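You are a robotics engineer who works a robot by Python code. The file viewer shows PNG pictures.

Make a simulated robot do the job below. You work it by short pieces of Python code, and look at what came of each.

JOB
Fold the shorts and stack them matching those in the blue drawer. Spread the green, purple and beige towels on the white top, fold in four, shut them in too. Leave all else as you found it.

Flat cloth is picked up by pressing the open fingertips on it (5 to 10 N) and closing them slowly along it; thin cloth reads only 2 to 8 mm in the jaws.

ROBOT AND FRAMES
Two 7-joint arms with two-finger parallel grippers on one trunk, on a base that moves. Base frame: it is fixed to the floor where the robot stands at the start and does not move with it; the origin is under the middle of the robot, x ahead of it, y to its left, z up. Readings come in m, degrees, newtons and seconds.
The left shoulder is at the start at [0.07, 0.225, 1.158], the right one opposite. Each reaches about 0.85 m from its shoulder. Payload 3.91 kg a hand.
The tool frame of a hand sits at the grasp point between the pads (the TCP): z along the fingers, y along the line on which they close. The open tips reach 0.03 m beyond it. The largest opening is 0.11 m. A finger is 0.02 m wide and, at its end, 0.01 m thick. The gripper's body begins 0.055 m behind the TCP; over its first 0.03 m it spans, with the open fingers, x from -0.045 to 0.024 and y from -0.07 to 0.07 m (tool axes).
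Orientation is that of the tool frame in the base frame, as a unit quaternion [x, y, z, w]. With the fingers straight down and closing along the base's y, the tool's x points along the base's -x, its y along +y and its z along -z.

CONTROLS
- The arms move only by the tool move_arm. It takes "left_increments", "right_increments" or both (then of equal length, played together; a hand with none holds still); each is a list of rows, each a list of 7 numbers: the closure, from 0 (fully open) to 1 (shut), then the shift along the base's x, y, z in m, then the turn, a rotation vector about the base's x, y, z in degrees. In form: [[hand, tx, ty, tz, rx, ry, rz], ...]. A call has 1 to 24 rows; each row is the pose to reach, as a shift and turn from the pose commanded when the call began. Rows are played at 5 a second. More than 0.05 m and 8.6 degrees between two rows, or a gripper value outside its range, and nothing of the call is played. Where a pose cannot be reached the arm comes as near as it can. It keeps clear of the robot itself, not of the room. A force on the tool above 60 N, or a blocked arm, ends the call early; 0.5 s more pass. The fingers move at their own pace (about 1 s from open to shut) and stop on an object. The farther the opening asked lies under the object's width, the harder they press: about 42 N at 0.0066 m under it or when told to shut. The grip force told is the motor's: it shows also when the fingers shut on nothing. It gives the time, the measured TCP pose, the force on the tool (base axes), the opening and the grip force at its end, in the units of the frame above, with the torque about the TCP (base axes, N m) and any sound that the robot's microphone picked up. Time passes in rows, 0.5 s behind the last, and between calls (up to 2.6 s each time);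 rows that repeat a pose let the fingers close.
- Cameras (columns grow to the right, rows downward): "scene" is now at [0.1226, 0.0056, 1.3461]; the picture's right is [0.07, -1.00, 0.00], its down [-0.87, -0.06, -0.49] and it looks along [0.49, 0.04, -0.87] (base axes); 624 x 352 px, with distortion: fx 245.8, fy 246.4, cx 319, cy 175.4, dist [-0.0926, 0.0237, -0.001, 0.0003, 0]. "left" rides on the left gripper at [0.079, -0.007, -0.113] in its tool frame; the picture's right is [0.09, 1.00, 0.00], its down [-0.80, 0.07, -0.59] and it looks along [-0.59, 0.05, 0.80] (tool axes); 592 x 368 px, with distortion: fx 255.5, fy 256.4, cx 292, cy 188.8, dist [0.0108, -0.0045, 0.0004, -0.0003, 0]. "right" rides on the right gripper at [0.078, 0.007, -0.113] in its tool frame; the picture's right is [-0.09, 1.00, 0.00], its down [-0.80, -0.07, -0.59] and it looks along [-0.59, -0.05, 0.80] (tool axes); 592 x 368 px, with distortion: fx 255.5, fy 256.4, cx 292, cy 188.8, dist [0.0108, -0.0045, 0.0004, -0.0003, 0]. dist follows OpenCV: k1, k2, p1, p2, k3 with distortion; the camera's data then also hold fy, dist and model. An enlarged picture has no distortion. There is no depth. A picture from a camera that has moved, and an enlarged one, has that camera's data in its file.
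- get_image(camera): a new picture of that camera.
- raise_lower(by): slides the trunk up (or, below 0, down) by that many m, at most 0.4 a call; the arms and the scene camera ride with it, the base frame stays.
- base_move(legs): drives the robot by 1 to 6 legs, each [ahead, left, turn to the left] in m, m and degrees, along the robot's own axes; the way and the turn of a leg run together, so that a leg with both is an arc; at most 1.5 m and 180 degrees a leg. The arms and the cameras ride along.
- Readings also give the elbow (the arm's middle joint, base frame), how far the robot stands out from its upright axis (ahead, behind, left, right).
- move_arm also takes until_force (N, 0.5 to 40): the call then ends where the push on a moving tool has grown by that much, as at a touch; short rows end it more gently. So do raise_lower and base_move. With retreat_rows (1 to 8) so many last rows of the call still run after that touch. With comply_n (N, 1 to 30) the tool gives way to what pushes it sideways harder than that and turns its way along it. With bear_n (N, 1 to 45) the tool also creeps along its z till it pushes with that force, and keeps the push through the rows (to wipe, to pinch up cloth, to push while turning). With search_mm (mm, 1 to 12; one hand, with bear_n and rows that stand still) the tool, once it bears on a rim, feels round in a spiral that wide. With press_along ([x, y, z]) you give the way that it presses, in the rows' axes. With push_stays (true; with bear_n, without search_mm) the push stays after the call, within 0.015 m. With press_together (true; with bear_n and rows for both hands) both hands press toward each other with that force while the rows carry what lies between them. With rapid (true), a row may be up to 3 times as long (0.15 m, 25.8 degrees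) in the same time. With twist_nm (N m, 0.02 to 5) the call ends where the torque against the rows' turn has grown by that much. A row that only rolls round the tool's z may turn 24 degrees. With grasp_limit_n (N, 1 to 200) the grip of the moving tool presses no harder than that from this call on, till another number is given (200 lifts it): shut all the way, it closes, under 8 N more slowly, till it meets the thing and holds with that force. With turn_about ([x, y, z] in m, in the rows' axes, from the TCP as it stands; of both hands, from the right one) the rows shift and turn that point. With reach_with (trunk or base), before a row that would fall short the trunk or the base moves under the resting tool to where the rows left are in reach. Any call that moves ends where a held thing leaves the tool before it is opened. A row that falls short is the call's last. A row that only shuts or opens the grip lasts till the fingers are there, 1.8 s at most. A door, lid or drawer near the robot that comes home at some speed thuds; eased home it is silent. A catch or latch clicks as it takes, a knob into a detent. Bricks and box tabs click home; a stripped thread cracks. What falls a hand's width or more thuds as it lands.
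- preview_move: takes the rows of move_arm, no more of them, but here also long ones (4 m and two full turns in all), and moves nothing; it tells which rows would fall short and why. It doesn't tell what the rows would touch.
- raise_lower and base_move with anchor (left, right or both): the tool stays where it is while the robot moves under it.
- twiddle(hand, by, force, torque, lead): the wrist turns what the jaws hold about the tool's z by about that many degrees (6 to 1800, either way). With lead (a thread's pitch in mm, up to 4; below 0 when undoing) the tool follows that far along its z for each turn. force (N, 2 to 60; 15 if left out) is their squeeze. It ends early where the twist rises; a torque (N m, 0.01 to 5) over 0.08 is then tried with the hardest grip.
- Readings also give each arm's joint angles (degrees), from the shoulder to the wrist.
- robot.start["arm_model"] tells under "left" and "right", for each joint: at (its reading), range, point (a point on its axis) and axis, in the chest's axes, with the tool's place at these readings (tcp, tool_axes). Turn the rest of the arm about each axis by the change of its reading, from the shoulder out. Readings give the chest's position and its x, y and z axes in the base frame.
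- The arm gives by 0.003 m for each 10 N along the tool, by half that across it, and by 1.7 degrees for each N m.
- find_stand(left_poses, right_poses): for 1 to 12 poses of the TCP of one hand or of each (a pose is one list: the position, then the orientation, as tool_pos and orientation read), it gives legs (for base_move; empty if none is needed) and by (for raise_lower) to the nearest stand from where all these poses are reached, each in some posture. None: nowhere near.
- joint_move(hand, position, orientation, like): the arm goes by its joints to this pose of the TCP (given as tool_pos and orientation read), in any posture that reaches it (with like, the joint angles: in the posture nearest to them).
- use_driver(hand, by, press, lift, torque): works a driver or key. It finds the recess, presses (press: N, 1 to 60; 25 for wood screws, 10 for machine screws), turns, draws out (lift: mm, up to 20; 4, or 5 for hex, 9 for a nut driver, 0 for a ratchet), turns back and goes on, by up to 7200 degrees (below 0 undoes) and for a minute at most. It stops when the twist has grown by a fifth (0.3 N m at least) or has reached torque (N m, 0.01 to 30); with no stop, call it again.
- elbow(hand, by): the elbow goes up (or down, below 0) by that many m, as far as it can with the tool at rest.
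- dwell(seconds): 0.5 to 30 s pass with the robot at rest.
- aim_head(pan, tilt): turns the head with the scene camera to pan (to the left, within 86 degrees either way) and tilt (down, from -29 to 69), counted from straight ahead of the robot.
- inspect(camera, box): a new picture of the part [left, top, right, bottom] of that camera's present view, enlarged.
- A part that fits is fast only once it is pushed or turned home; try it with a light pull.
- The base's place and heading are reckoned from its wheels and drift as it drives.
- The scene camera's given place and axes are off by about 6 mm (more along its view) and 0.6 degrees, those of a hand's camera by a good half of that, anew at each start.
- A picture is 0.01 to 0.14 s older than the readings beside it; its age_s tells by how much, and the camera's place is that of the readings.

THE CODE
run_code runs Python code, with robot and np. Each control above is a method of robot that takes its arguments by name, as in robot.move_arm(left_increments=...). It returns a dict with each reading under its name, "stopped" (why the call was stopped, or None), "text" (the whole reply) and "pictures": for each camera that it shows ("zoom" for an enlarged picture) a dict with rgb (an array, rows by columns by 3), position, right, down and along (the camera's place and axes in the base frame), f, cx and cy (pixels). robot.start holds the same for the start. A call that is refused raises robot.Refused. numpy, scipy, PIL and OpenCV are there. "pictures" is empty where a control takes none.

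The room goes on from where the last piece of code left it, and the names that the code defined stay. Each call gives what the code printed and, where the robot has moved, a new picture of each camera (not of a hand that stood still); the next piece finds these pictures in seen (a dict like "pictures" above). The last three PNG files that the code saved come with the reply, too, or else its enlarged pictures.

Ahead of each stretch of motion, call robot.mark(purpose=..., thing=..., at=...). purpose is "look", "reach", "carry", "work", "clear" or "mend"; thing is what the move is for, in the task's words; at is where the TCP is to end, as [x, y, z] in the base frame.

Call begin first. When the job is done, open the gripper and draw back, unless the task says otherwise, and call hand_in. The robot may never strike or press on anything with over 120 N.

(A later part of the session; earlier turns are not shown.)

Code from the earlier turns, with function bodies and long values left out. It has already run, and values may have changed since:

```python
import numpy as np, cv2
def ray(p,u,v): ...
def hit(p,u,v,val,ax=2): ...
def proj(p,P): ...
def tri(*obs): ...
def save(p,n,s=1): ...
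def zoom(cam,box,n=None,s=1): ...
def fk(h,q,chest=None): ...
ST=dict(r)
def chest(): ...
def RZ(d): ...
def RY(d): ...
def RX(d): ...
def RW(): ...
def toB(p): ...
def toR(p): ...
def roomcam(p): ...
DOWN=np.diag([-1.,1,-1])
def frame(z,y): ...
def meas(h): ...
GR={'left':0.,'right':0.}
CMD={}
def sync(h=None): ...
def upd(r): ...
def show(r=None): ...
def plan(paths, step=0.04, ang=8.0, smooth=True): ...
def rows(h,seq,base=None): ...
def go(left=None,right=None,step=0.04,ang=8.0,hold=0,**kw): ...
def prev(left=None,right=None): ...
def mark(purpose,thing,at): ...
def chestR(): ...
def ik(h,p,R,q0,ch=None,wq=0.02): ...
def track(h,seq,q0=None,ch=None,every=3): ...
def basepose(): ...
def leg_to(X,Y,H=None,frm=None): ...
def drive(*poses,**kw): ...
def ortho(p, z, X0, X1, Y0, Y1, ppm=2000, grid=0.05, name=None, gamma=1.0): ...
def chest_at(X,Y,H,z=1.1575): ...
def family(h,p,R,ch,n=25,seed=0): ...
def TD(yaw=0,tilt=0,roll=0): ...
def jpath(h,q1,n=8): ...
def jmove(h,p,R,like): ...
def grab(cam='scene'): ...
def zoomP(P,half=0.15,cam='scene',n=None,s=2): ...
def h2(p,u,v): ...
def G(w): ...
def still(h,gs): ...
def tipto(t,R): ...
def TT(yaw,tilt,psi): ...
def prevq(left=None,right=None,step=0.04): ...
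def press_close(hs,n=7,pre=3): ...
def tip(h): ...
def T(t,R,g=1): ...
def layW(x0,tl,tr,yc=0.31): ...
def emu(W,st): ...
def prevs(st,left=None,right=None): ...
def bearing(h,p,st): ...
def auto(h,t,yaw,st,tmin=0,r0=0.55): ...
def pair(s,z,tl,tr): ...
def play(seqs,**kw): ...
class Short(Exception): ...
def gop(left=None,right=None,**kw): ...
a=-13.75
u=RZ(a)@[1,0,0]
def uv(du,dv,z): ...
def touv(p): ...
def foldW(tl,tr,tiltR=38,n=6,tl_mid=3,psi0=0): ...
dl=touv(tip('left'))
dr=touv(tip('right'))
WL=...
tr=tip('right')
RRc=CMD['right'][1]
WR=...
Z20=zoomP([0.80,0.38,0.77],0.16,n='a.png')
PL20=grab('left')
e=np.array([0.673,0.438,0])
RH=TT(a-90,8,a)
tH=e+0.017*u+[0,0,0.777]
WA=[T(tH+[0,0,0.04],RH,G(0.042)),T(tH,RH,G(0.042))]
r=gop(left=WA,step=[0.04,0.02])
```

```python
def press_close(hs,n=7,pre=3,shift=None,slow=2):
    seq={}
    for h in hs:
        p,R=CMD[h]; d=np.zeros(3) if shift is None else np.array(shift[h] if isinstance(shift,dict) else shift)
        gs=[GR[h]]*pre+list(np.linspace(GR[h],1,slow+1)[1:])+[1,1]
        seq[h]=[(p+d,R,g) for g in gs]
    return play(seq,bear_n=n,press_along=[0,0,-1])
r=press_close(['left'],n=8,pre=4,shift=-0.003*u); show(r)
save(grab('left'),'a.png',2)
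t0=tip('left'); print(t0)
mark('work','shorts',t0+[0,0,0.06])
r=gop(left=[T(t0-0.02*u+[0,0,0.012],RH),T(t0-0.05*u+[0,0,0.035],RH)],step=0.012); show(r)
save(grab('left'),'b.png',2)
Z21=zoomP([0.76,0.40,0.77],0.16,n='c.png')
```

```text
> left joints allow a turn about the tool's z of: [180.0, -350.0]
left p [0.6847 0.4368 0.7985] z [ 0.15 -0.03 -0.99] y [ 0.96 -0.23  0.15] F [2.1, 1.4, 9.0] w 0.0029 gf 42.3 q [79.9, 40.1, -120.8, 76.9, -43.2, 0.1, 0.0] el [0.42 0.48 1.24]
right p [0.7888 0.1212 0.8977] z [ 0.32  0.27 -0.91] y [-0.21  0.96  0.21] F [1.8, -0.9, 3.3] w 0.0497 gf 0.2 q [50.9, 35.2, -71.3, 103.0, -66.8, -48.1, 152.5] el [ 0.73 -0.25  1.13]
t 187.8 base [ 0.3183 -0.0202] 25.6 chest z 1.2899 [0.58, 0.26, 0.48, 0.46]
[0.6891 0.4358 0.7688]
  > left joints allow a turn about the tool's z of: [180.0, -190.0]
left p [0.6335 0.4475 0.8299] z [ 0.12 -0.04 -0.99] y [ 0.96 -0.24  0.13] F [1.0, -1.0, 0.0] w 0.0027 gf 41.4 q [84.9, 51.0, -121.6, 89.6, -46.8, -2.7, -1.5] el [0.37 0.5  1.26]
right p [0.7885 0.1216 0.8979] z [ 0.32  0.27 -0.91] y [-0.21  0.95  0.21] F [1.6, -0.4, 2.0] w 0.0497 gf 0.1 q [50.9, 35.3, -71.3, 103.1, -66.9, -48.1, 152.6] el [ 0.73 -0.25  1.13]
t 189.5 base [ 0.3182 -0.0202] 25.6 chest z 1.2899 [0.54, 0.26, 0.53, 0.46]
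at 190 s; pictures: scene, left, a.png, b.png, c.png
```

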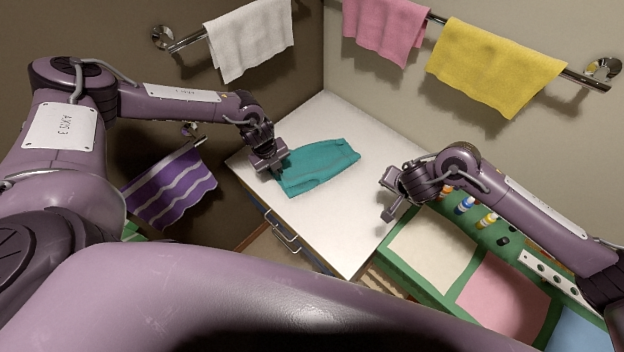

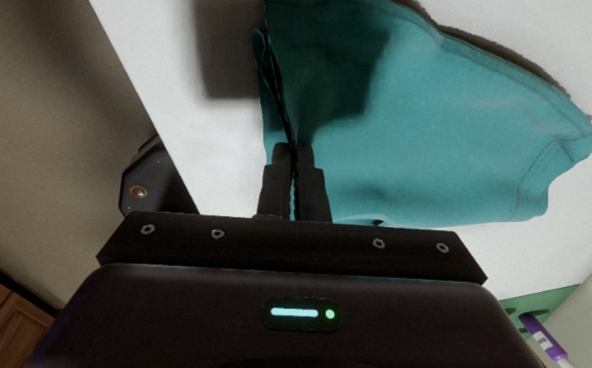

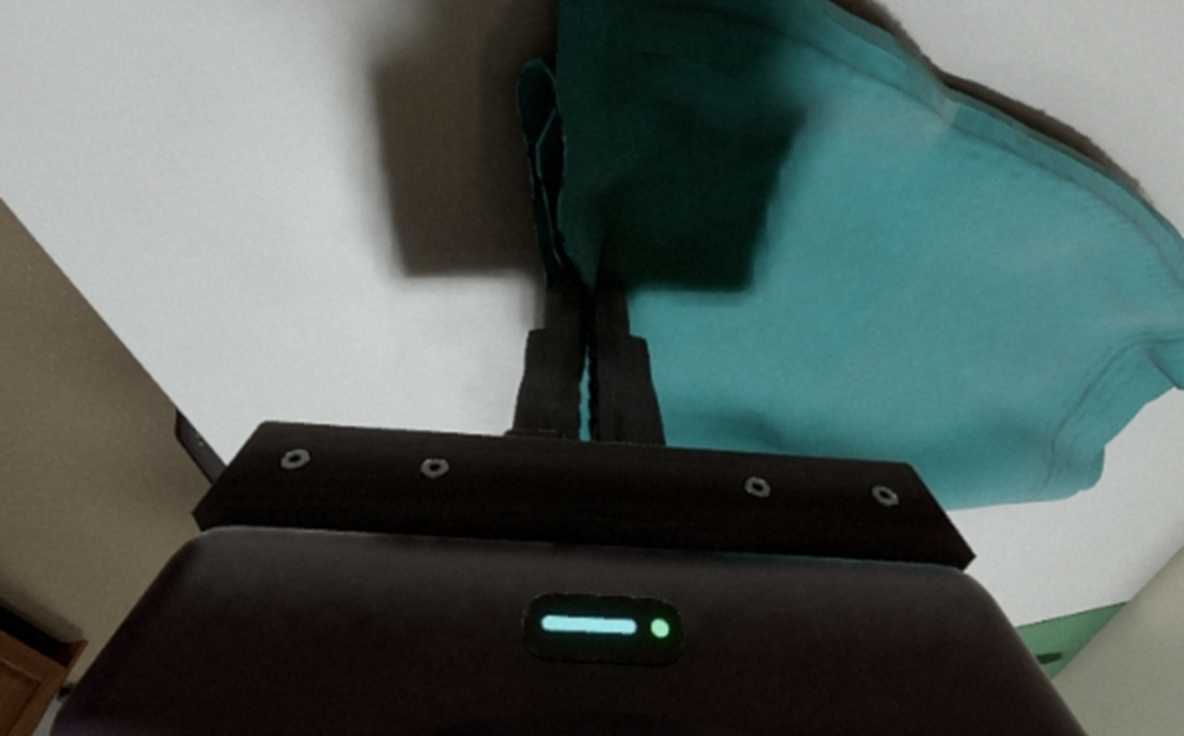

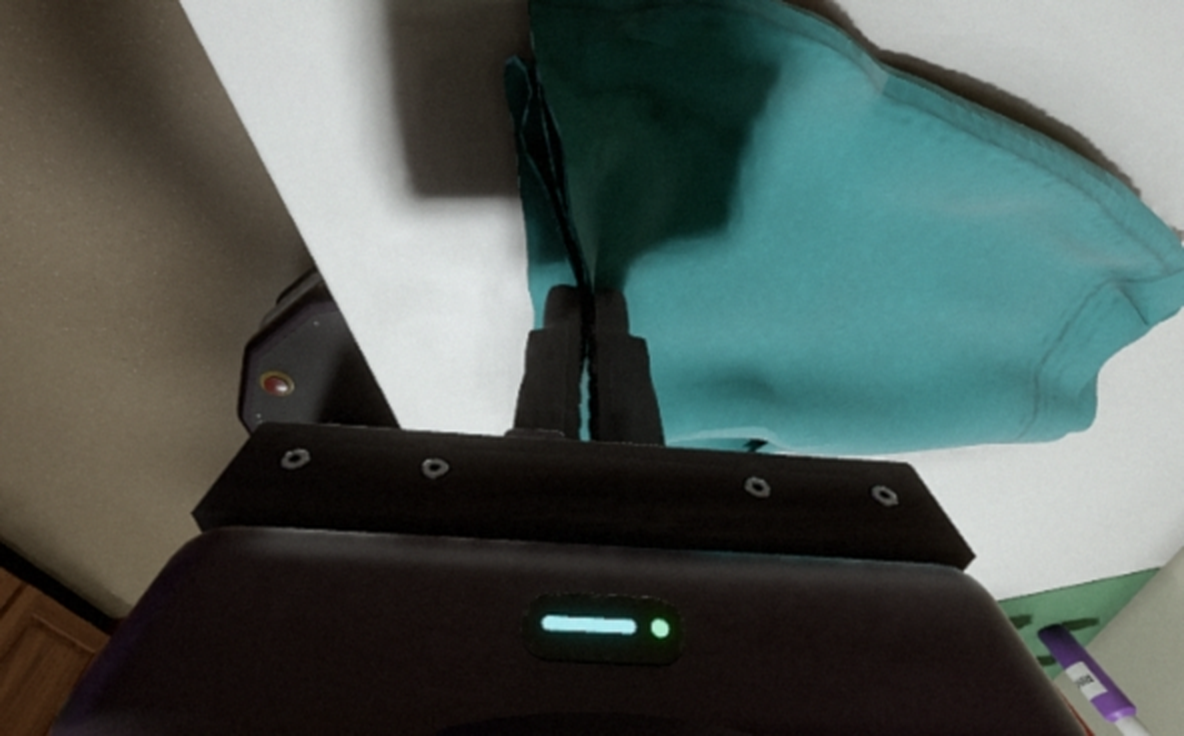

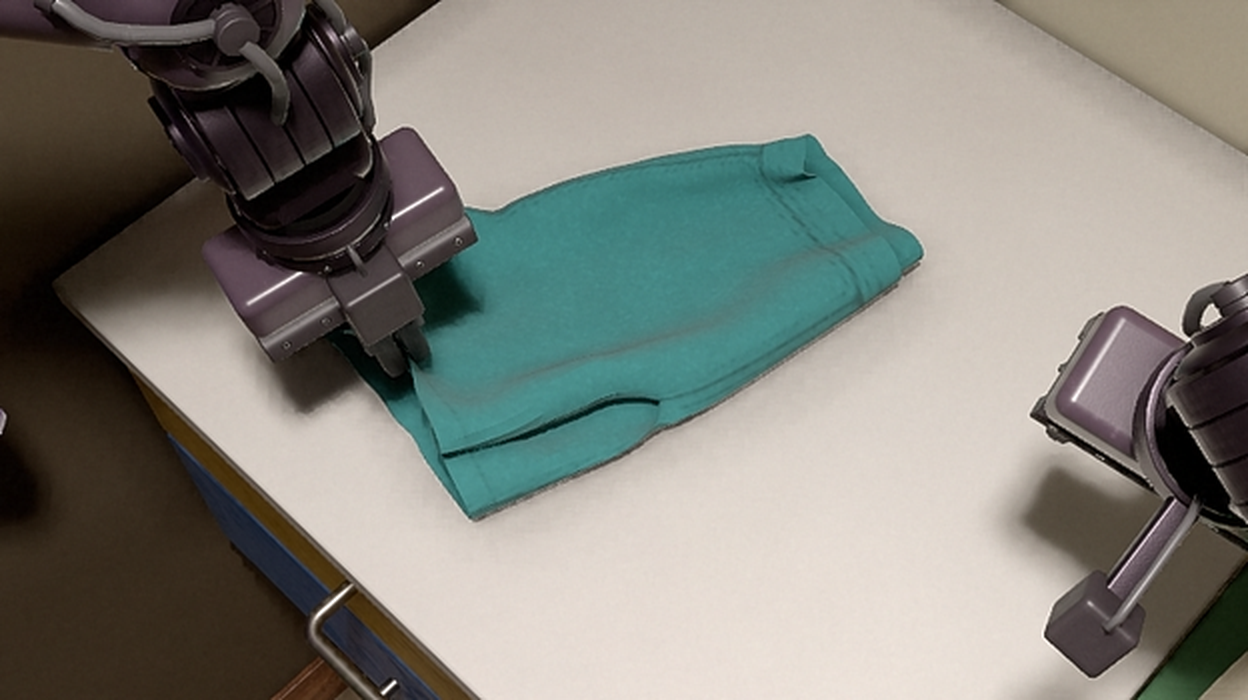

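```python
z=zoom('left',[230,10,340,160]); im=(255*(z['rgb']/255.)**0.5).astype(np.uint8); save(im,'a.png',2)
z=zoomP([0.63,0.42,0.78],0.06,n='b.png')
save(grab('right'),'c.png',2)
```

```text
at 190 s; pictures: a.png, b.png, c.png
```

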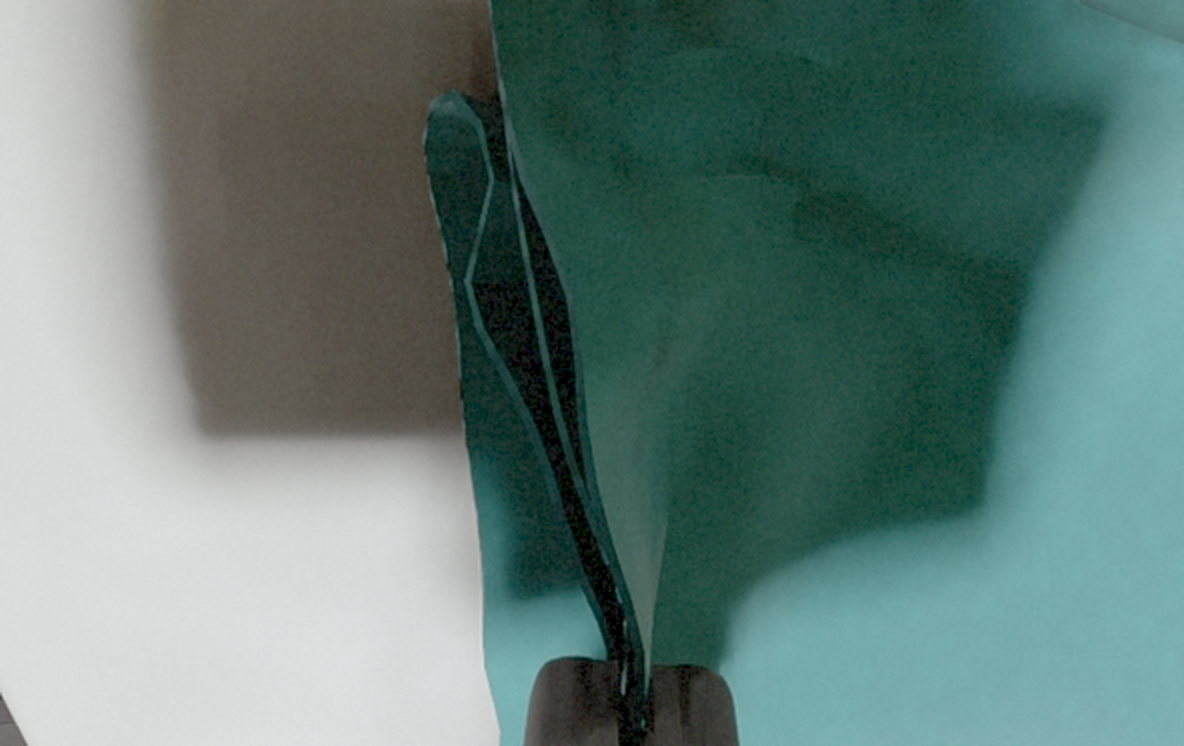

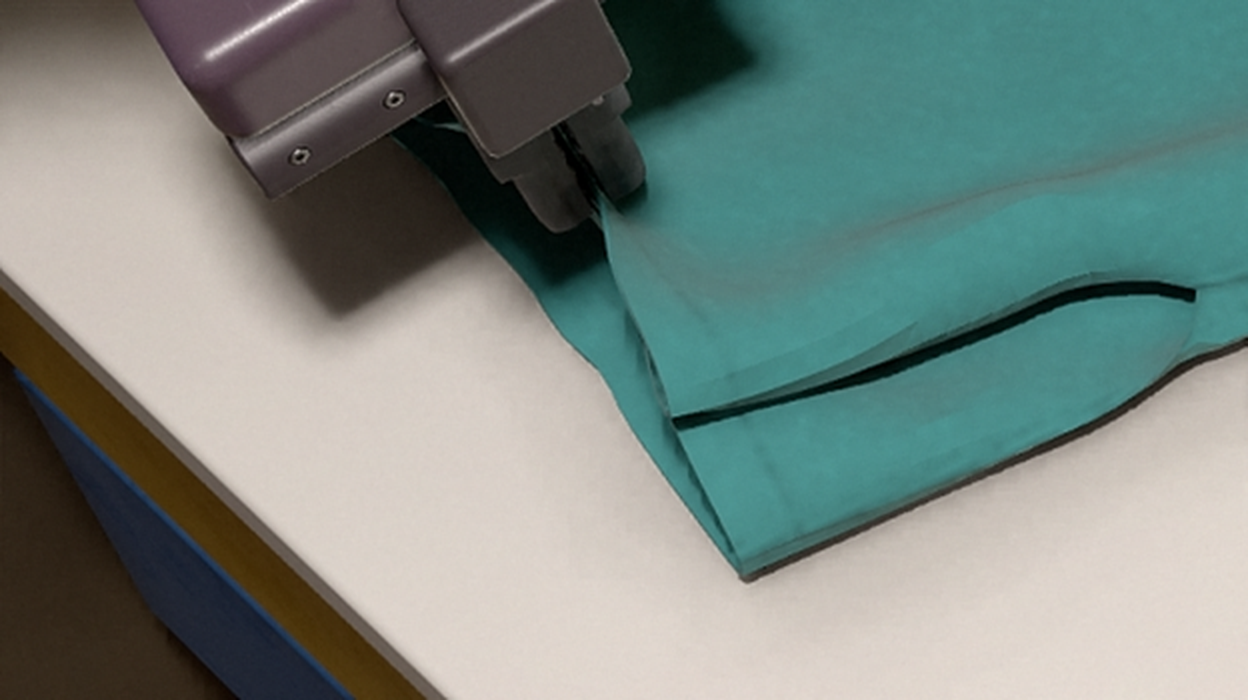

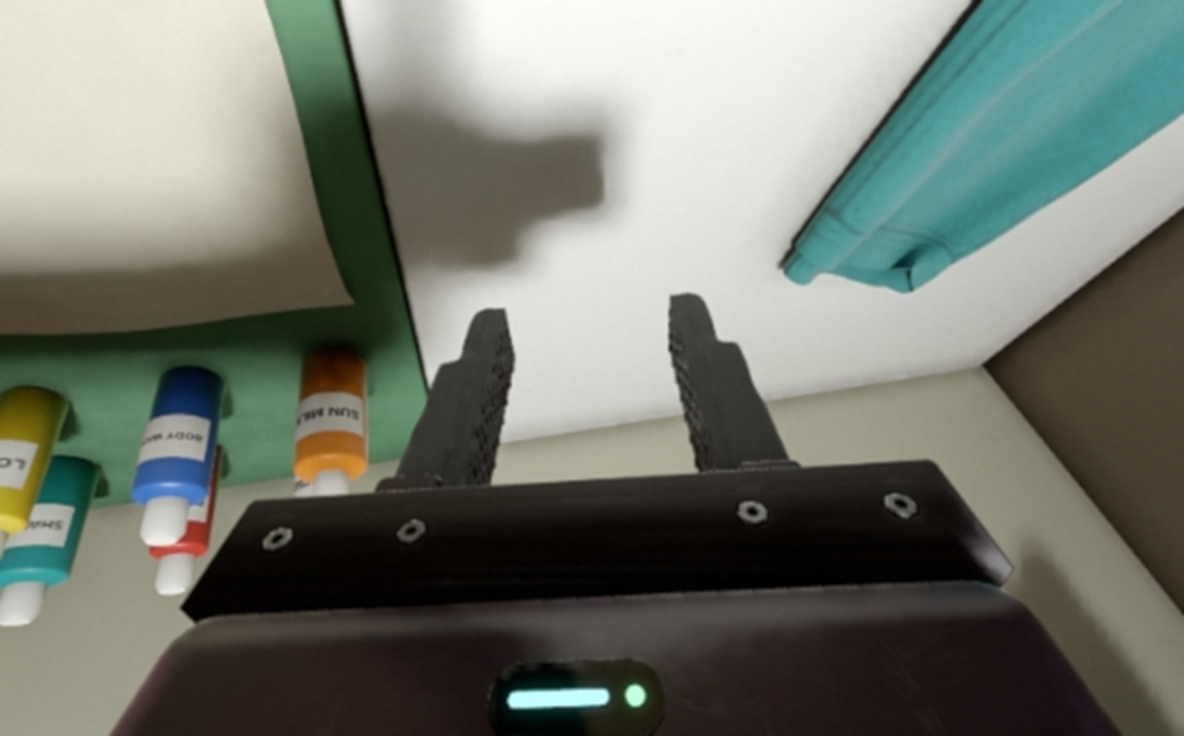

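```python
wE=hit(Z21,862/2,192/2,0.770); print(wE,touv(wE),touv(tip('left')))
duW=touv(wE)[0]; dvH=touv(tip('left'))[1]; F=duW-0.165
W=[T(uv(F-0.085,dvH,0.848),TT(a-90,4,a)),T(uv(F-0.035,dvH,0.878),TT(a-90,0,a)),T(uv(F+0.025,dvH,0.872),TT(a-90,0,a))]
mark('work','shorts',uv(F+0.098,dvH,0.813))
r=gop(left=W,step=0.02); show(r)
Z22=zoomP([0.78,0.40,0.78],0.15,n='a.png')
save(grab('left'),'b.png',2)
```

```text
[0.9113 0.3544 0.77  ] (np.float64(-0.006889338902405866), np.float64(0.09238188928056476)) (np.float64(-0.2920393916590848), np.float64(0.11865418481958329))
  > left joints allow a turn about the tool's z of: [190.0, -190.0]
left p [0.7788 0.4129 0.8972] z [-0.01 -0.   -1.  ] y [ 0.97 -0.24 -0.01] F [-0.2, 0.7, 0.7] w 0.0027 gf 42.2 q [89.2, 19.3, -118.7, 56.5, -65.2, 14.9, 1.0] el [0.51 0.41 1.27]
right p [0.7888 0.1212 0.8978] z [ 0.32  0.27 -0.91] y [-0.21  0.96  0.21] F [1.2, 0.1, 2.2] w 0.0497 gf 0.1 q [51.0, 35.3, -71.1, 103.4, -67.4, -48.1, 153.0] el [ 0.73 -0.25  1.13]
t 192.6 base [ 0.3182 -0.0202] 25.6 chest z 1.2884 [0.67, 0.26, 0.39, 0.46]
at 193 s; pictures: scene, left, a.png, b.png
```

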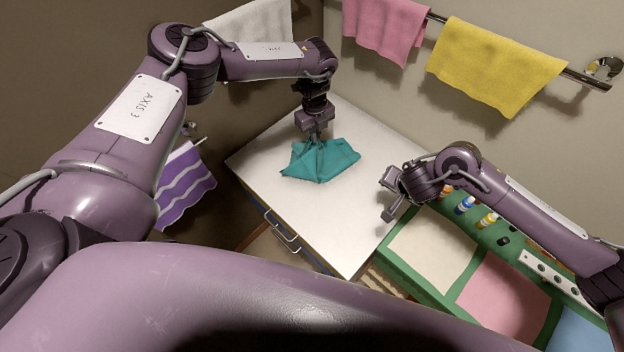

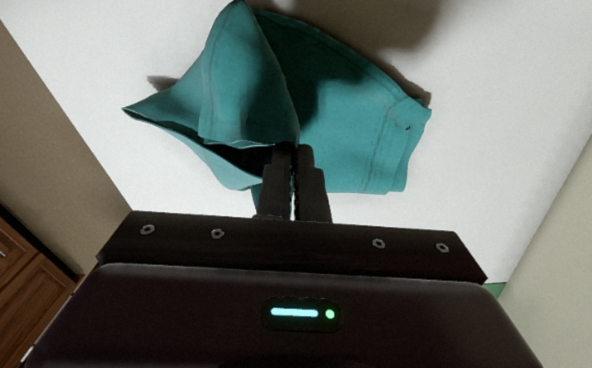

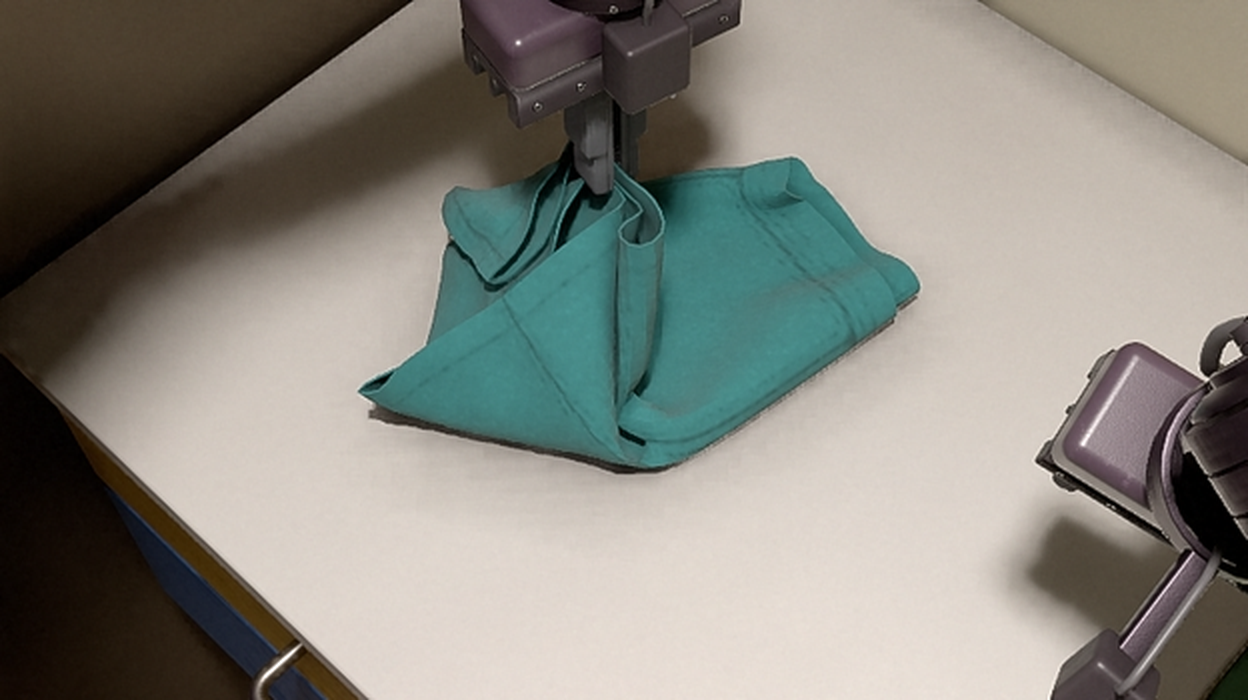

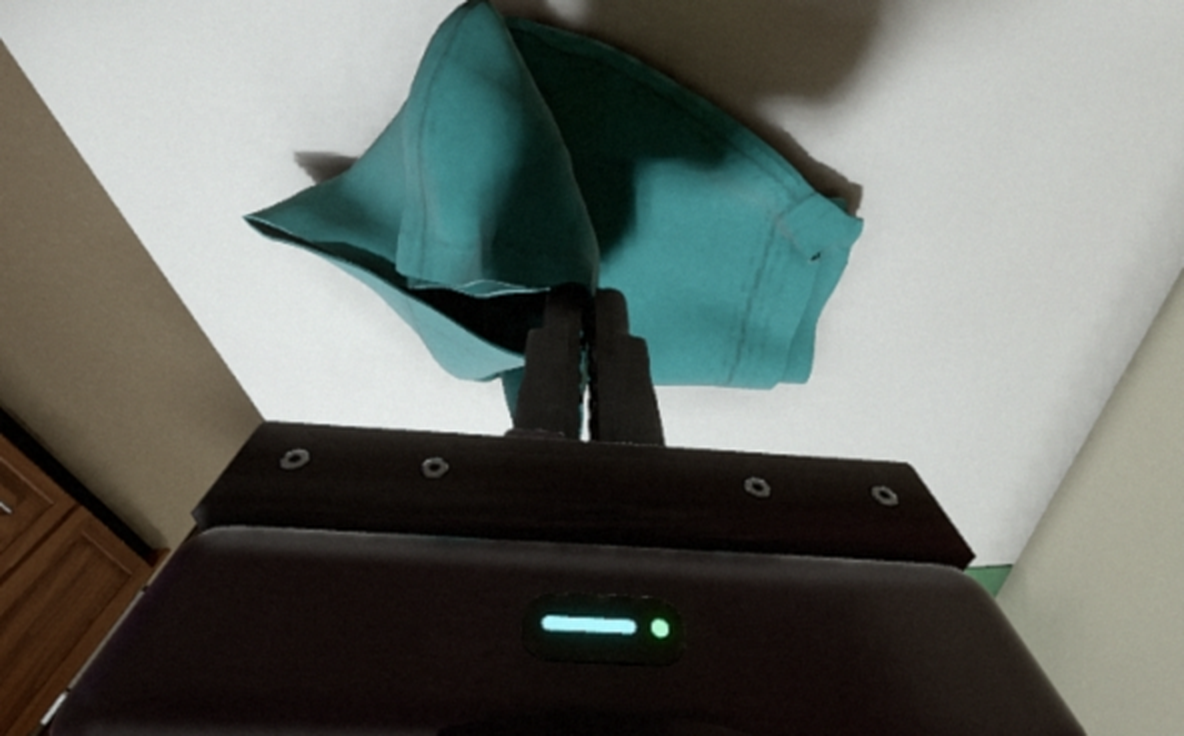

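```python
W=[T(uv(F-0.035,dvH,0.872),TT(a-90,0,a)),T(uv(F-0.09,dvH,0.835),TT(a-90,4,a)),T(uv(F-0.125,dvH,0.79),TT(a-90,8,a)),T(uv(F-0.15,dvH,0.777),TT(a-90,8,a))]
mark('mend','shorts',W[-1][0])
r=gop(left=W,step=0.02); show(r)
Z22=zoomP([0.74,0.40,0.78],0.16,n='a.png')
save(grab('left'),'b.png',2)
```

```text
> left joints allow a turn about the tool's z of: [170.0, -190.0]
left p [0.6043 0.4552 0.8021] z [ 0.13 -0.04 -0.99] y [ 0.96 -0.24  0.13] F [0.0, 1.0, 1.6] w 0.0026 gf 42.6 q [81.6, 53.8, -123.2, 89.9, -42.3, -4.2, -4.5] el [0.35 0.5  1.25]
right p [0.7885 0.1218 0.8979] z [ 0.32  0.27 -0.91] y [-0.21  0.95  0.21] F [1.6, -1.2, 3.2] w 0.0497 gf 0.1 q [51.0, 35.2, -71.2, 103.1, -67.0, -48.1, 152.6] el [ 0.73 -0.25  1.13]
t 195.8 base [ 0.3182 -0.0202] 25.6 chest z 1.2896 [0.52, 0.26, 0.54, 0.45]
at 196 s; pictures: scene, left, a.png, b.png
```

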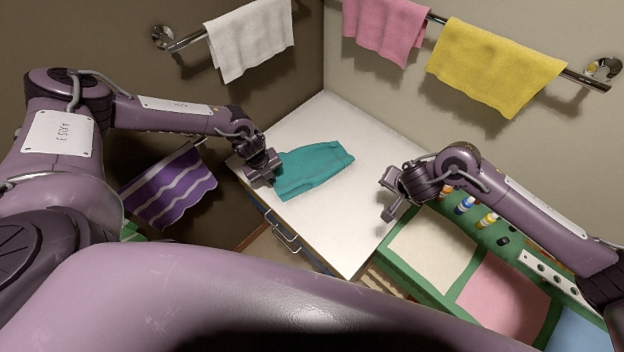

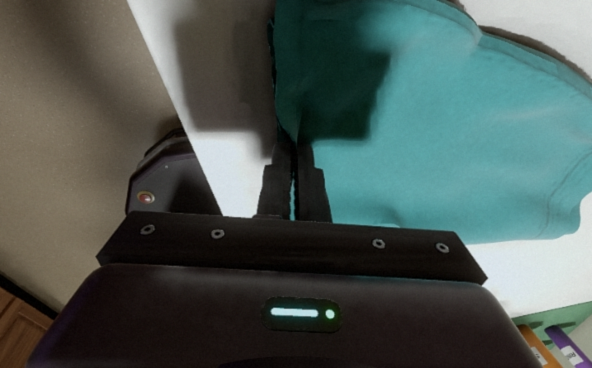

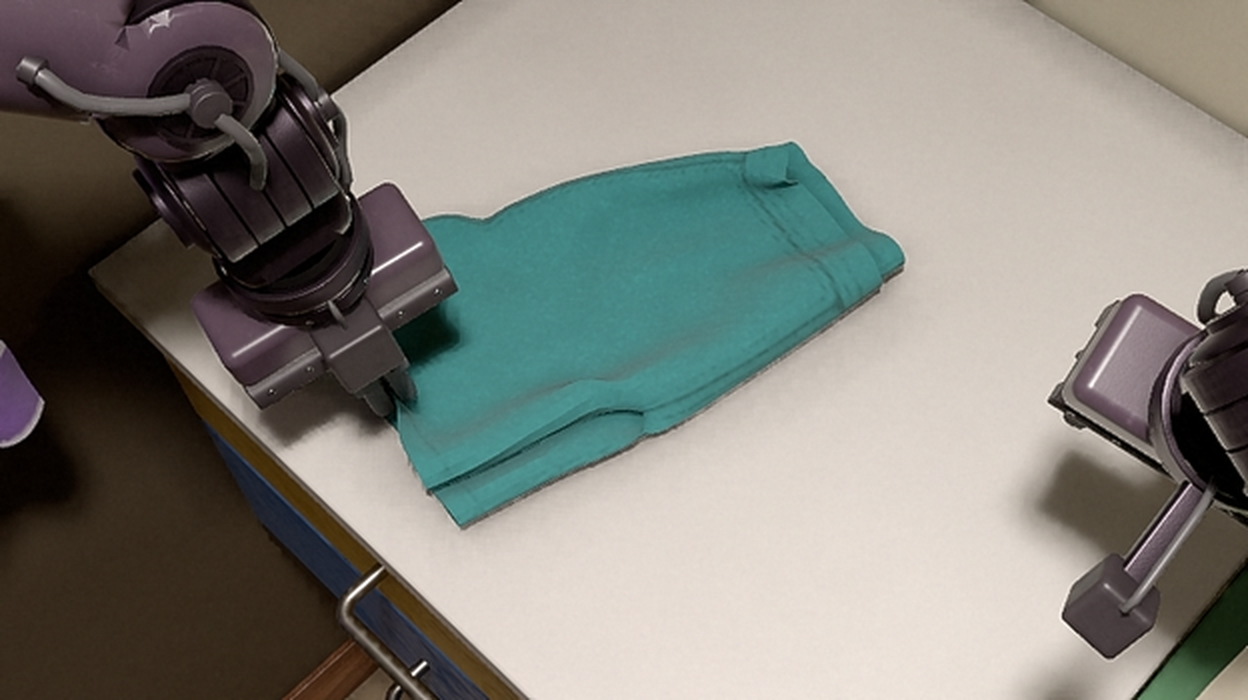

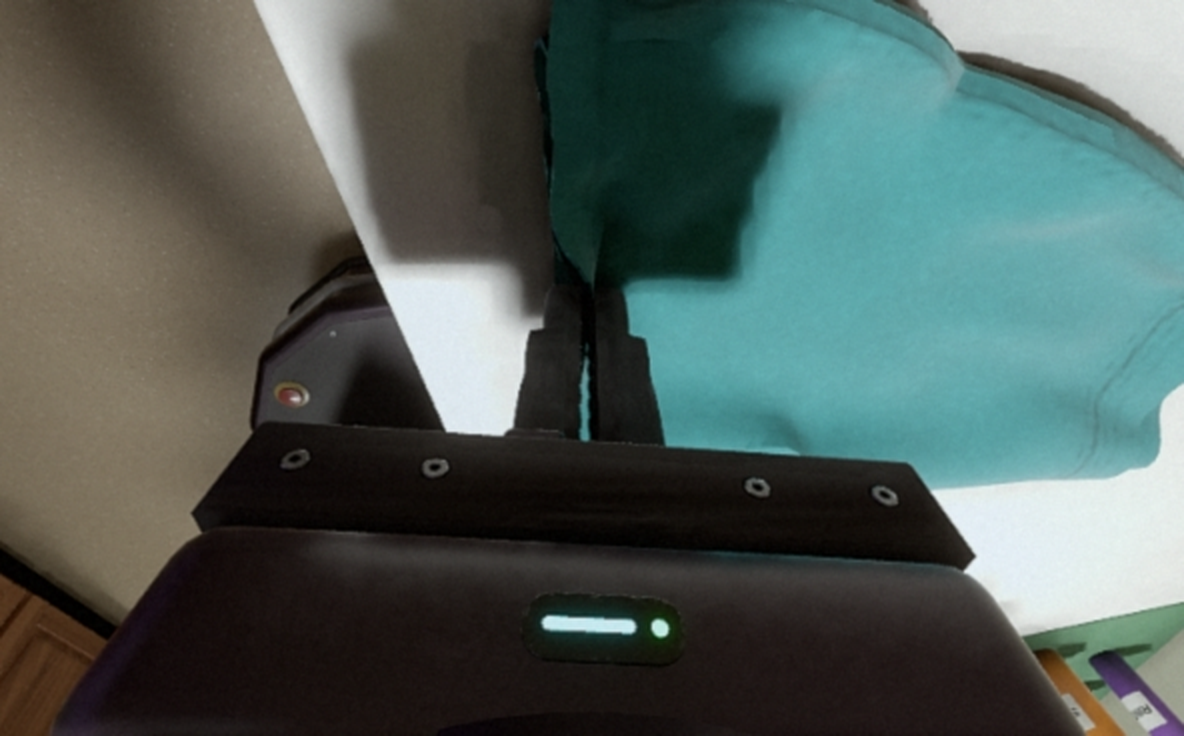

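```python
tl=tip('left'); Rl=CMD['left'][1]
r=go(left=[(None,None,G(0.025))])
def LEAN(a,side,fwd,lat):
    # closing along u(a); camera to the left (side=+1) or right (-1); fingers point forward by fwd and to the left by lat degrees
    return RZ(a)@RY(-fwd)@RX(lat)@RZ(-90*side)@DOWN
print(LEAN(0,1,10,20)[:,2],LEAN(0,1,10,20)[:,0])
WL=[T(tl-0.018*u+[0,0,-0.002],Rl,G(0.025)),T(tl-0.018*u+[0,0,0.03],Rl,G(0.03)),T([0.625,0.505,0.82],LEAN(a,1,14,6),G(0.042))]
tr=tip('right')
WR=[T(tr+[-0.02,0.01,0],TT(15,25,42),G(0.05)),T(tr+[-0.05,0.03,0],TT(25,25,45),G(0.05)),T([0.60,0.33,0.83],LEAN(a,-1,14,35),G(0.042))]
s=plan({'left':WL,'right':WR}); track('right',s['right'])
mark('reach','shorts',[0.61,0.42,0.85])
r=gop(left=WL,right=WR,step=[0.012,0.03,0.04]); show(r)
Z23=zoomP([0.70,0.42,0.78],0.16,n='a.png')
PL23=grab('left');PR23=grab('right'); save(PL23,'b.png',2); save(PR23,'c.png',2)
```

```text
[ 0.1632  0.342  -0.9254] [-0.0594  0.9397  0.3368]
0 [0.76 0.14 0.9 ] [ 52.  32. -74. 104. -67. -49. 149.] err 0.0 0.0 el [ 0.73 -0.23  1.13]
3 [0.7  0.2  0.88] [ 55.  21. -85. 101. -60. -55. 132.] err 0.2 0.1 el [ 0.73 -0.17  1.13]
6 [0.63 0.27 0.87] [  61.    7. -100.   93.  -46.  -56.  114.] err 0.1 0.1 el [ 0.72 -0.1   1.14]
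8 [0.59 0.31 0.85] [  64.   -4. -109.   86.  -40.  -53.  104.] err 0.1 0.1 el [ 0.7  -0.04  1.15]
  > left joints allow a turn about the tool's z of: [170.0, -190.0]
  > right joints allow a turn about the tool's z of: [190.0, -80.0]
left p [0.614  0.5026 0.8448] z [ 0.25  0.04 -0.97] y [ 0.94 -0.24  0.24] F [0.6, 0.5, -0.3] w 0.0416 gf 0.1 q [83.9, 62.7, -118.9, 93.4, -41.2, -8.1, -10.8] el [0.31 0.51 1.26]
right p [0.5886 0.3139 0.8541] z [ 0.33  0.51 -0.8 ] y [-0.94  0.23 -0.24] F [1.4, -0.7, 3.1] w 0.0427 gf 0.0 q [62.6, -3.1, -107.3, 86.5, -38.9, -54.8, 101.8] el [ 0.7  -0.05  1.15]
t 199.4 base [ 0.3182 -0.0202] 25.6 chest z 1.2903 [0.54, 0.26, 0.56, 0.28]
at 199 s; pictures: scene, right, left, a.png, b.png, c.png
```

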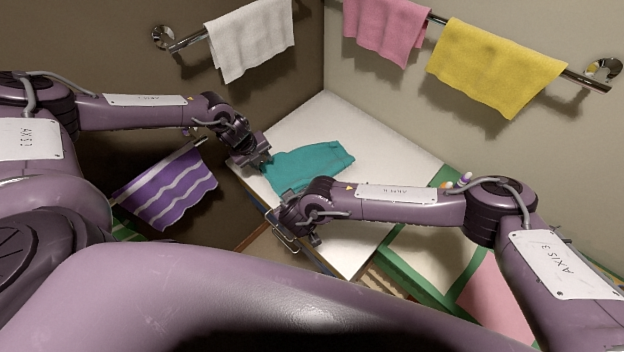

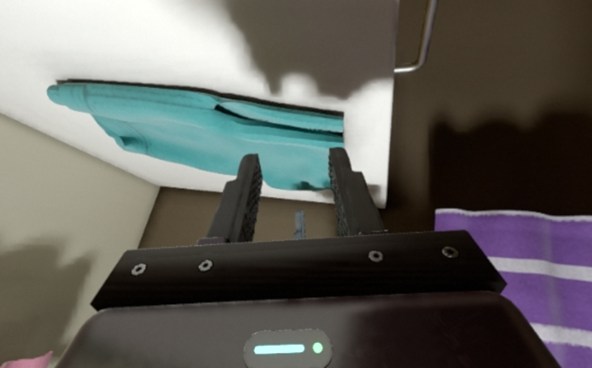

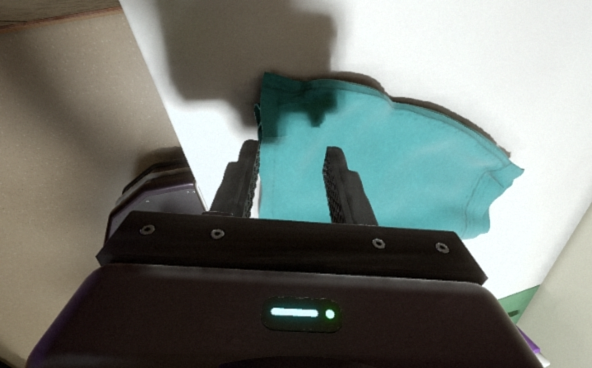

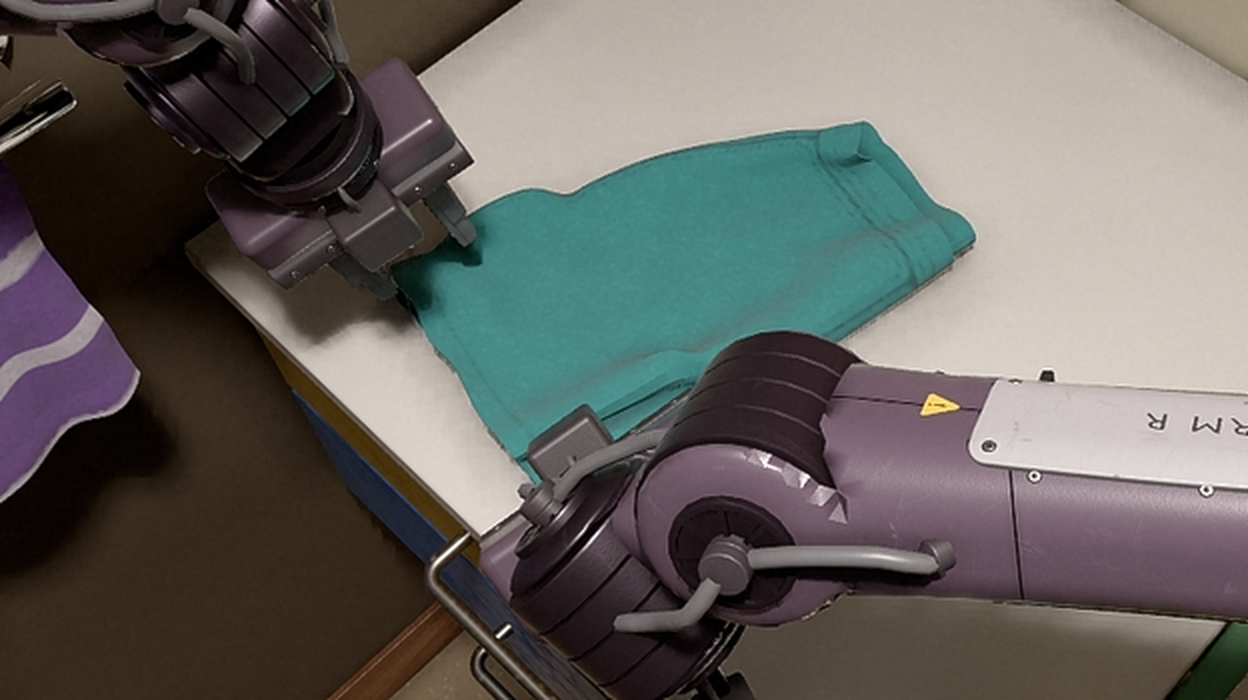

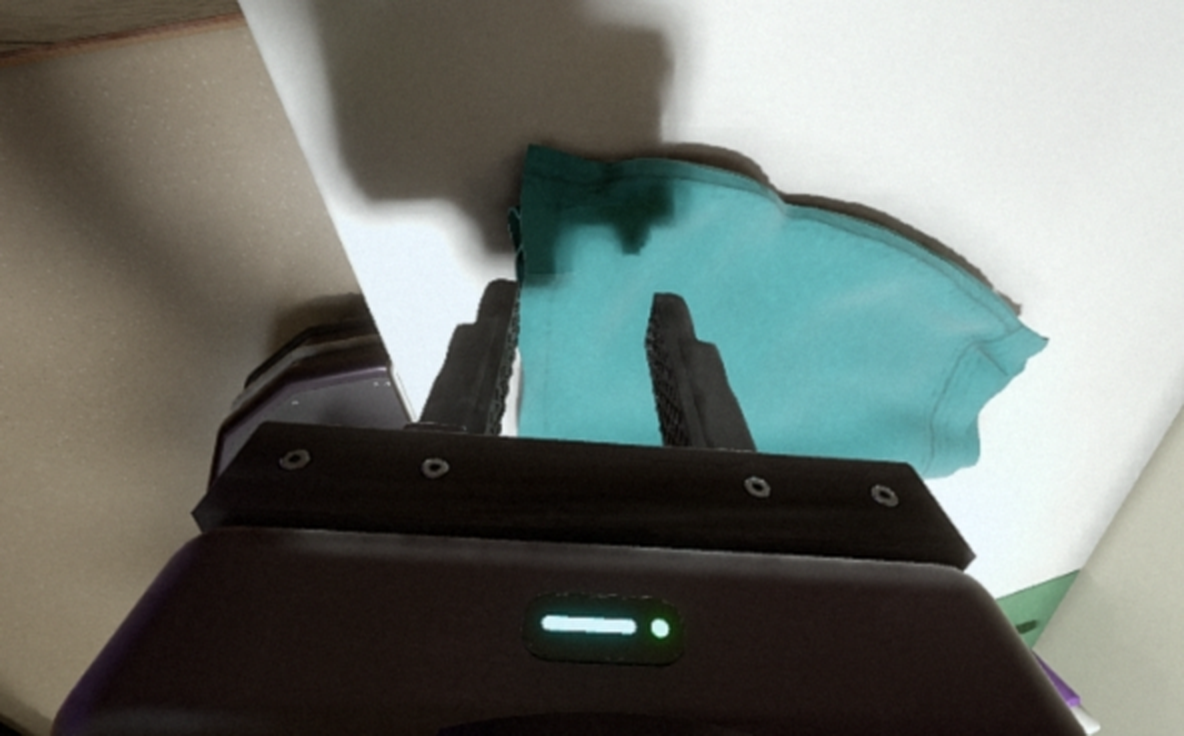

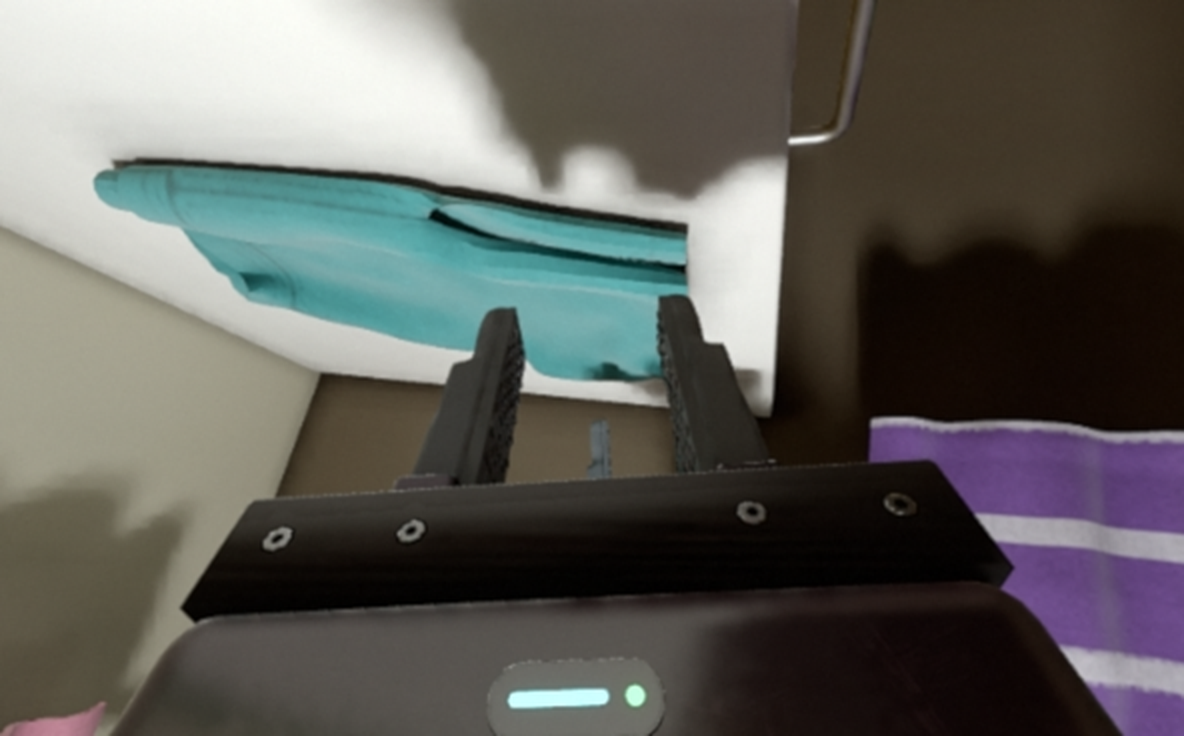

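```python
pts={'bot in':hit(PR23,687/2,234/2,0.764),'top in':hit(PR23,686/2,277/2,0.771),'bot out':hit(PL23,510/2,210/2,0.764),'top out':hit(PL23,530/2,145/2,0.768),'mid':hit(PL23,518/2,400/2,0.768),'waist':hit(Z23,920/2,182/2,0.77)}
for k,p in pts.items(): print(k,p,np.round(touv(p),4))
print(tri(h2(PR23,686,277),h2(Z23,513,461)))
```

```text
bot in [0.5811 0.3846 0.764 ] [-0.3348  0.0433]
top in [0.5837 0.4092 0.771 ] [-0.3381  0.0678]
bot out [0.6096 0.5247 0.764 ] [-0.3403  0.1861]
top out [0.6212 0.5456 0.768 ] [-0.3341  0.2092]
mid [0.5937 0.4435 0.768 ] [-0.3365  0.1035]
waist [0.8843 0.3587 0.77  ] [-0.0341  0.0901]
(array([0.5828, 0.3888, 0.7836]), [0.0033173020324185265, 0.0033173020324185655])
at 199 s; pictures: none, as the robot has not moved
```

```python
duH=-0.338; duW=-0.034; F=duW-0.165
def hemplan(latL,latR,dvL=0.172,dvR=0.086):
    RL_=LEAN(a,1,15,latL); RR_=LEAN(a,-1,15,latR)
    du=duH+0.013
    AL=[T(uv(du,dvL,0.805),RL_,G(0.042)),T(uv(du,dvL,0.777),RL_,G(0.042))]
    AR=[T(uv(du,dvR-0.01,0.81),RR_,G(0.042)),T(uv(du,dvR,0.782),RR_,G(0.042))]
    FL=[];FR=[]
    for d,z,fw in ((F-0.115,0.815,12),(F-0.08,0.86,8),(F-0.025,0.885,4),(F+0.035,0.87,4),(F+0.08,0.83,6),(F+0.098,0.787,6)):
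        FL.append(T(uv(d,dvL,z),LEAN(a,1,fw,latL))); FR.append(T(uv(d,dvR,z+0.004),LEAN(a,-1,fw,latR)))
    return AL,AR,FL,FR
for latL,latR in ((3,25),(3,30),(0,33),(6,35)):
    AL,AR,FL,FR=hemplan(latL,latR); print(latL,latR,prevq(left=AL+FL,right=AR+FR)[:300])
AL,AR,FL,FR=hemplan(3,30)
s=plan({'left':AL+FL,'right':AR+FR}); q=np.array(ST['left_joint angles'])
for p,R,g in s['left'][::2]:
    q,e,ea,P=ik('left',p,R,q,None,0.2); print(p.round(2),'el',P[3].round(2),'w5',P[4].round(2),'w6',P[5].round(2),'cam',(p+R@[0.1,0,-0.113]).round(2))
```

```text
3 25 right hand would fall short: row 2, 3, 4, 5 (row 2: the arm would meet the robot's body; short by 0.016 m and 2.0 degrees; another posture of the arm reaches the last pose; with reach_with the robot looks for a place from which the rows are in reach)
3 30 right hand would fall short: row 2, 3, 4 (row 2: the arm would meet the robot's body; short by 0.006 m and 0.0 degrees; another posture of the arm reaches the last pose; with reach_with the robot looks for a place from which the rows are in reach)
0 33 right hand would fall short: row 3, 4 (row 3: the arm would meet the robot's body; short by 0.032 m and 0.0 degrees; another posture of the arm reaches the last pose; with reach_with the robot looks for a place from which the rows are in reach)
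6 35 right hand would fall short: row 3 (row 3: the arm would meet the robot's body; short by 0.028 m and 0.0 degrees; another posture of the arm reaches the last pose; with reach_with the robot looks for a place from which the rows are in reach)
[0.62 0.51 0.84] el [0.31 0.51 1.26] w5 [0.55 0.51 1.1 ] w6 [0.57 0.5  1.03] cam [0.61 0.6  0.96]
[0.61 0.51 0.81] el [0.32 0.51 1.25] w5 [0.54 0.51 1.07] w6 [0.56 0.51 1.  ] cam [0.61 0.61 0.93]
[0.64 0.5  0.87] el [0.35 0.51 1.27] w5 [0.59 0.5  1.13] w6 [0.61 0.5  1.05] cam [0.64 0.6  0.98]
[0.7  0.49 0.91] el [0.41 0.49 1.28] w5 [0.67 0.47 1.17] w6 [0.68 0.48 1.1 ] cam [0.71 0.58 1.03]
[0.77 0.47 0.9 ] el [0.48 0.44 1.27] w5 [0.75 0.45 1.16] w6 [0.75 0.46 1.09] cam [0.78 0.56 1.02]
[0.82 0.46 0.85] el [0.53 0.38 1.23] w5 [0.79 0.42 1.11] w6 [0.8  0.45 1.04] cam [0.83 0.55 0.97]
at 199 s; pictures: scene
```

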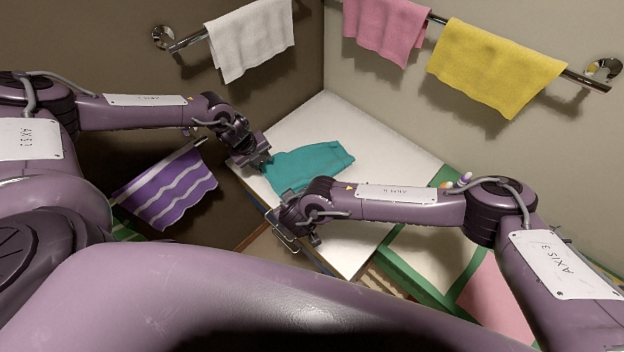

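```python
for st in ((0.318,-0.02,33),(0.30,0.0,33),(0.30,0.0,38),(0.318,0.02,30)):
    for latL,latR in ((5,25),(5,30)):
        AL,AR,FL,FR=hemplan(latL,latR); print(st,latL,latR,prevs(st,AL+FL,AR+FR))
```

```text
(0.318, -0.02, 33) 5 25 left : row 8 (row 8: the arm is stretched; short by 0.009 m and 0.0 degrees; the last pose is in reach with the trunk moved by -0.05 m)
right : row 2 (row 2: the arm would meet the robot's body; short by 0.027 m and 0.0 degrees; another posture of the arm reac
(0.318, -0.02, 33) 5 30 left : row 8 (row 8: the arm is stretched; short by 0.009 m and 0.0 degrees; the last pose is in reach with the trunk moved by -0.05 m)
(0.3, 0.0, 33) 5 25 left : row 8 (row 8: the arm is stretched; short by 0.021 m and 0.0 degrees; the last pose is in reach with the trunk moved by -0.05 m)
(0.3, 0.0, 33) 5 30 left : row 8 (row 8: the arm is stretched; short by 0.021 m and 0.0 degrees; the last pose is in reach with the trunk moved by -0.05 m)
(0.3, 0.0, 38) 5 25 left : row 7, 8 (row 7: the arm is stretched; short by 0.004 m and 0.0 degrees; the last pose is in reach with the trunk moved by -0.1 m)
(0.3, 0.0, 38) 5 30 left : row 7, 8 (row 7: the arm is stretched; short by 0.004 m and 0.0 degrees; the last pose is in reach with the trunk moved by -0.1 m)
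(0.318, 0.02, 30) 5 25 every row is in reach
(0.318, 0.02, 30) 5 30 every row is in reach
at 199 s; pictures: scene
```

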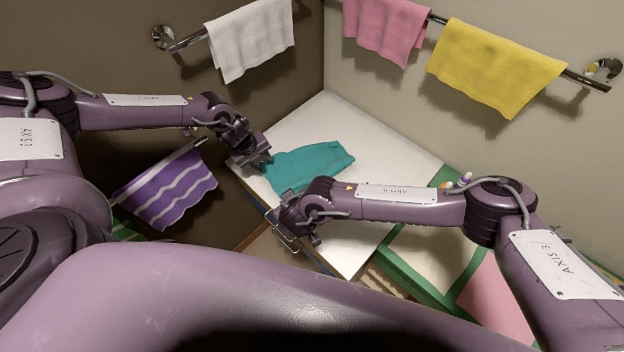

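```python
st=(0.32,0.01,29.5)
AL,AR,FL,FR=hemplan(6,28); print(prevs(st,AL+FL,AR+FR))
mark('reach','shorts',AR[-1][0])
r=drive(st,anchor='left'); show(r)
r=gop(left=AL,right=AR,step=[0.03,0.015]); show(r)
save(grab('left'),'b.png',2); save(grab('right'),'c.png',2)
```

```text
every row is in reach
left p [0.6131 0.5035 0.844 ] z [ 0.25  0.04 -0.97] y [ 0.94 -0.23  0.23] F [2.1, -0.2, 0.8] w 0.0416 gf 0.1 q [82.4, 56.3, -116.7, 94.8, -43.0, -11.1, -7.2] el [0.31 0.53 1.26]
right p [0.5665 0.362  0.854 ] z [ 0.29  0.53 -0.8 ] y [-0.96  0.17 -0.24] F [0.4, 1.8, 4.3] w 0.0427 gf 0.0 q [62.6, -3.2, -107.2, 86.4, -39.0, -54.7, 101.8] el [0.7  0.01 1.15]
t 201.2 base [0.3237 0.0077] 29.6 chest z 1.2903 [0.54, 0.26, 0.54, 0.28]
  > left joints allow a turn about the tool's z of: [170.0, -200.0]
  > right joints allow a turn about the tool's z of: [100.0, -10.0]
left p [0.6126 0.5053 0.806 ] z [ 0.27  0.04 -0.96] y [ 0.94 -0.23  0.26] F [0.8, -1.0, 0.8] w 0.0416 gf 0.1 q [77.0, 54.2, -117.4, 90.2, -36.1, -11.6, -9.9] el [0.32 0.53 1.24]
right p [0.5911 0.4121 0.808 ] z [ 0.34  0.4  -0.85] y [-0.94  0.23 -0.26] F [1.8, 2.0, 2.3] w 0.0427 gf 0.1 q [56.4, -15.9, -103.3, 58.5, -41.1, -48.4, 95.6] el [0.65 0.05 1.13]
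t 202.5 base [0.3237 0.0078] 29.6 chest z 1.2903 [0.54, 0.26, 0.54, 0.29]
at 203 s; pictures: scene, right, left, b.png, c.png
```

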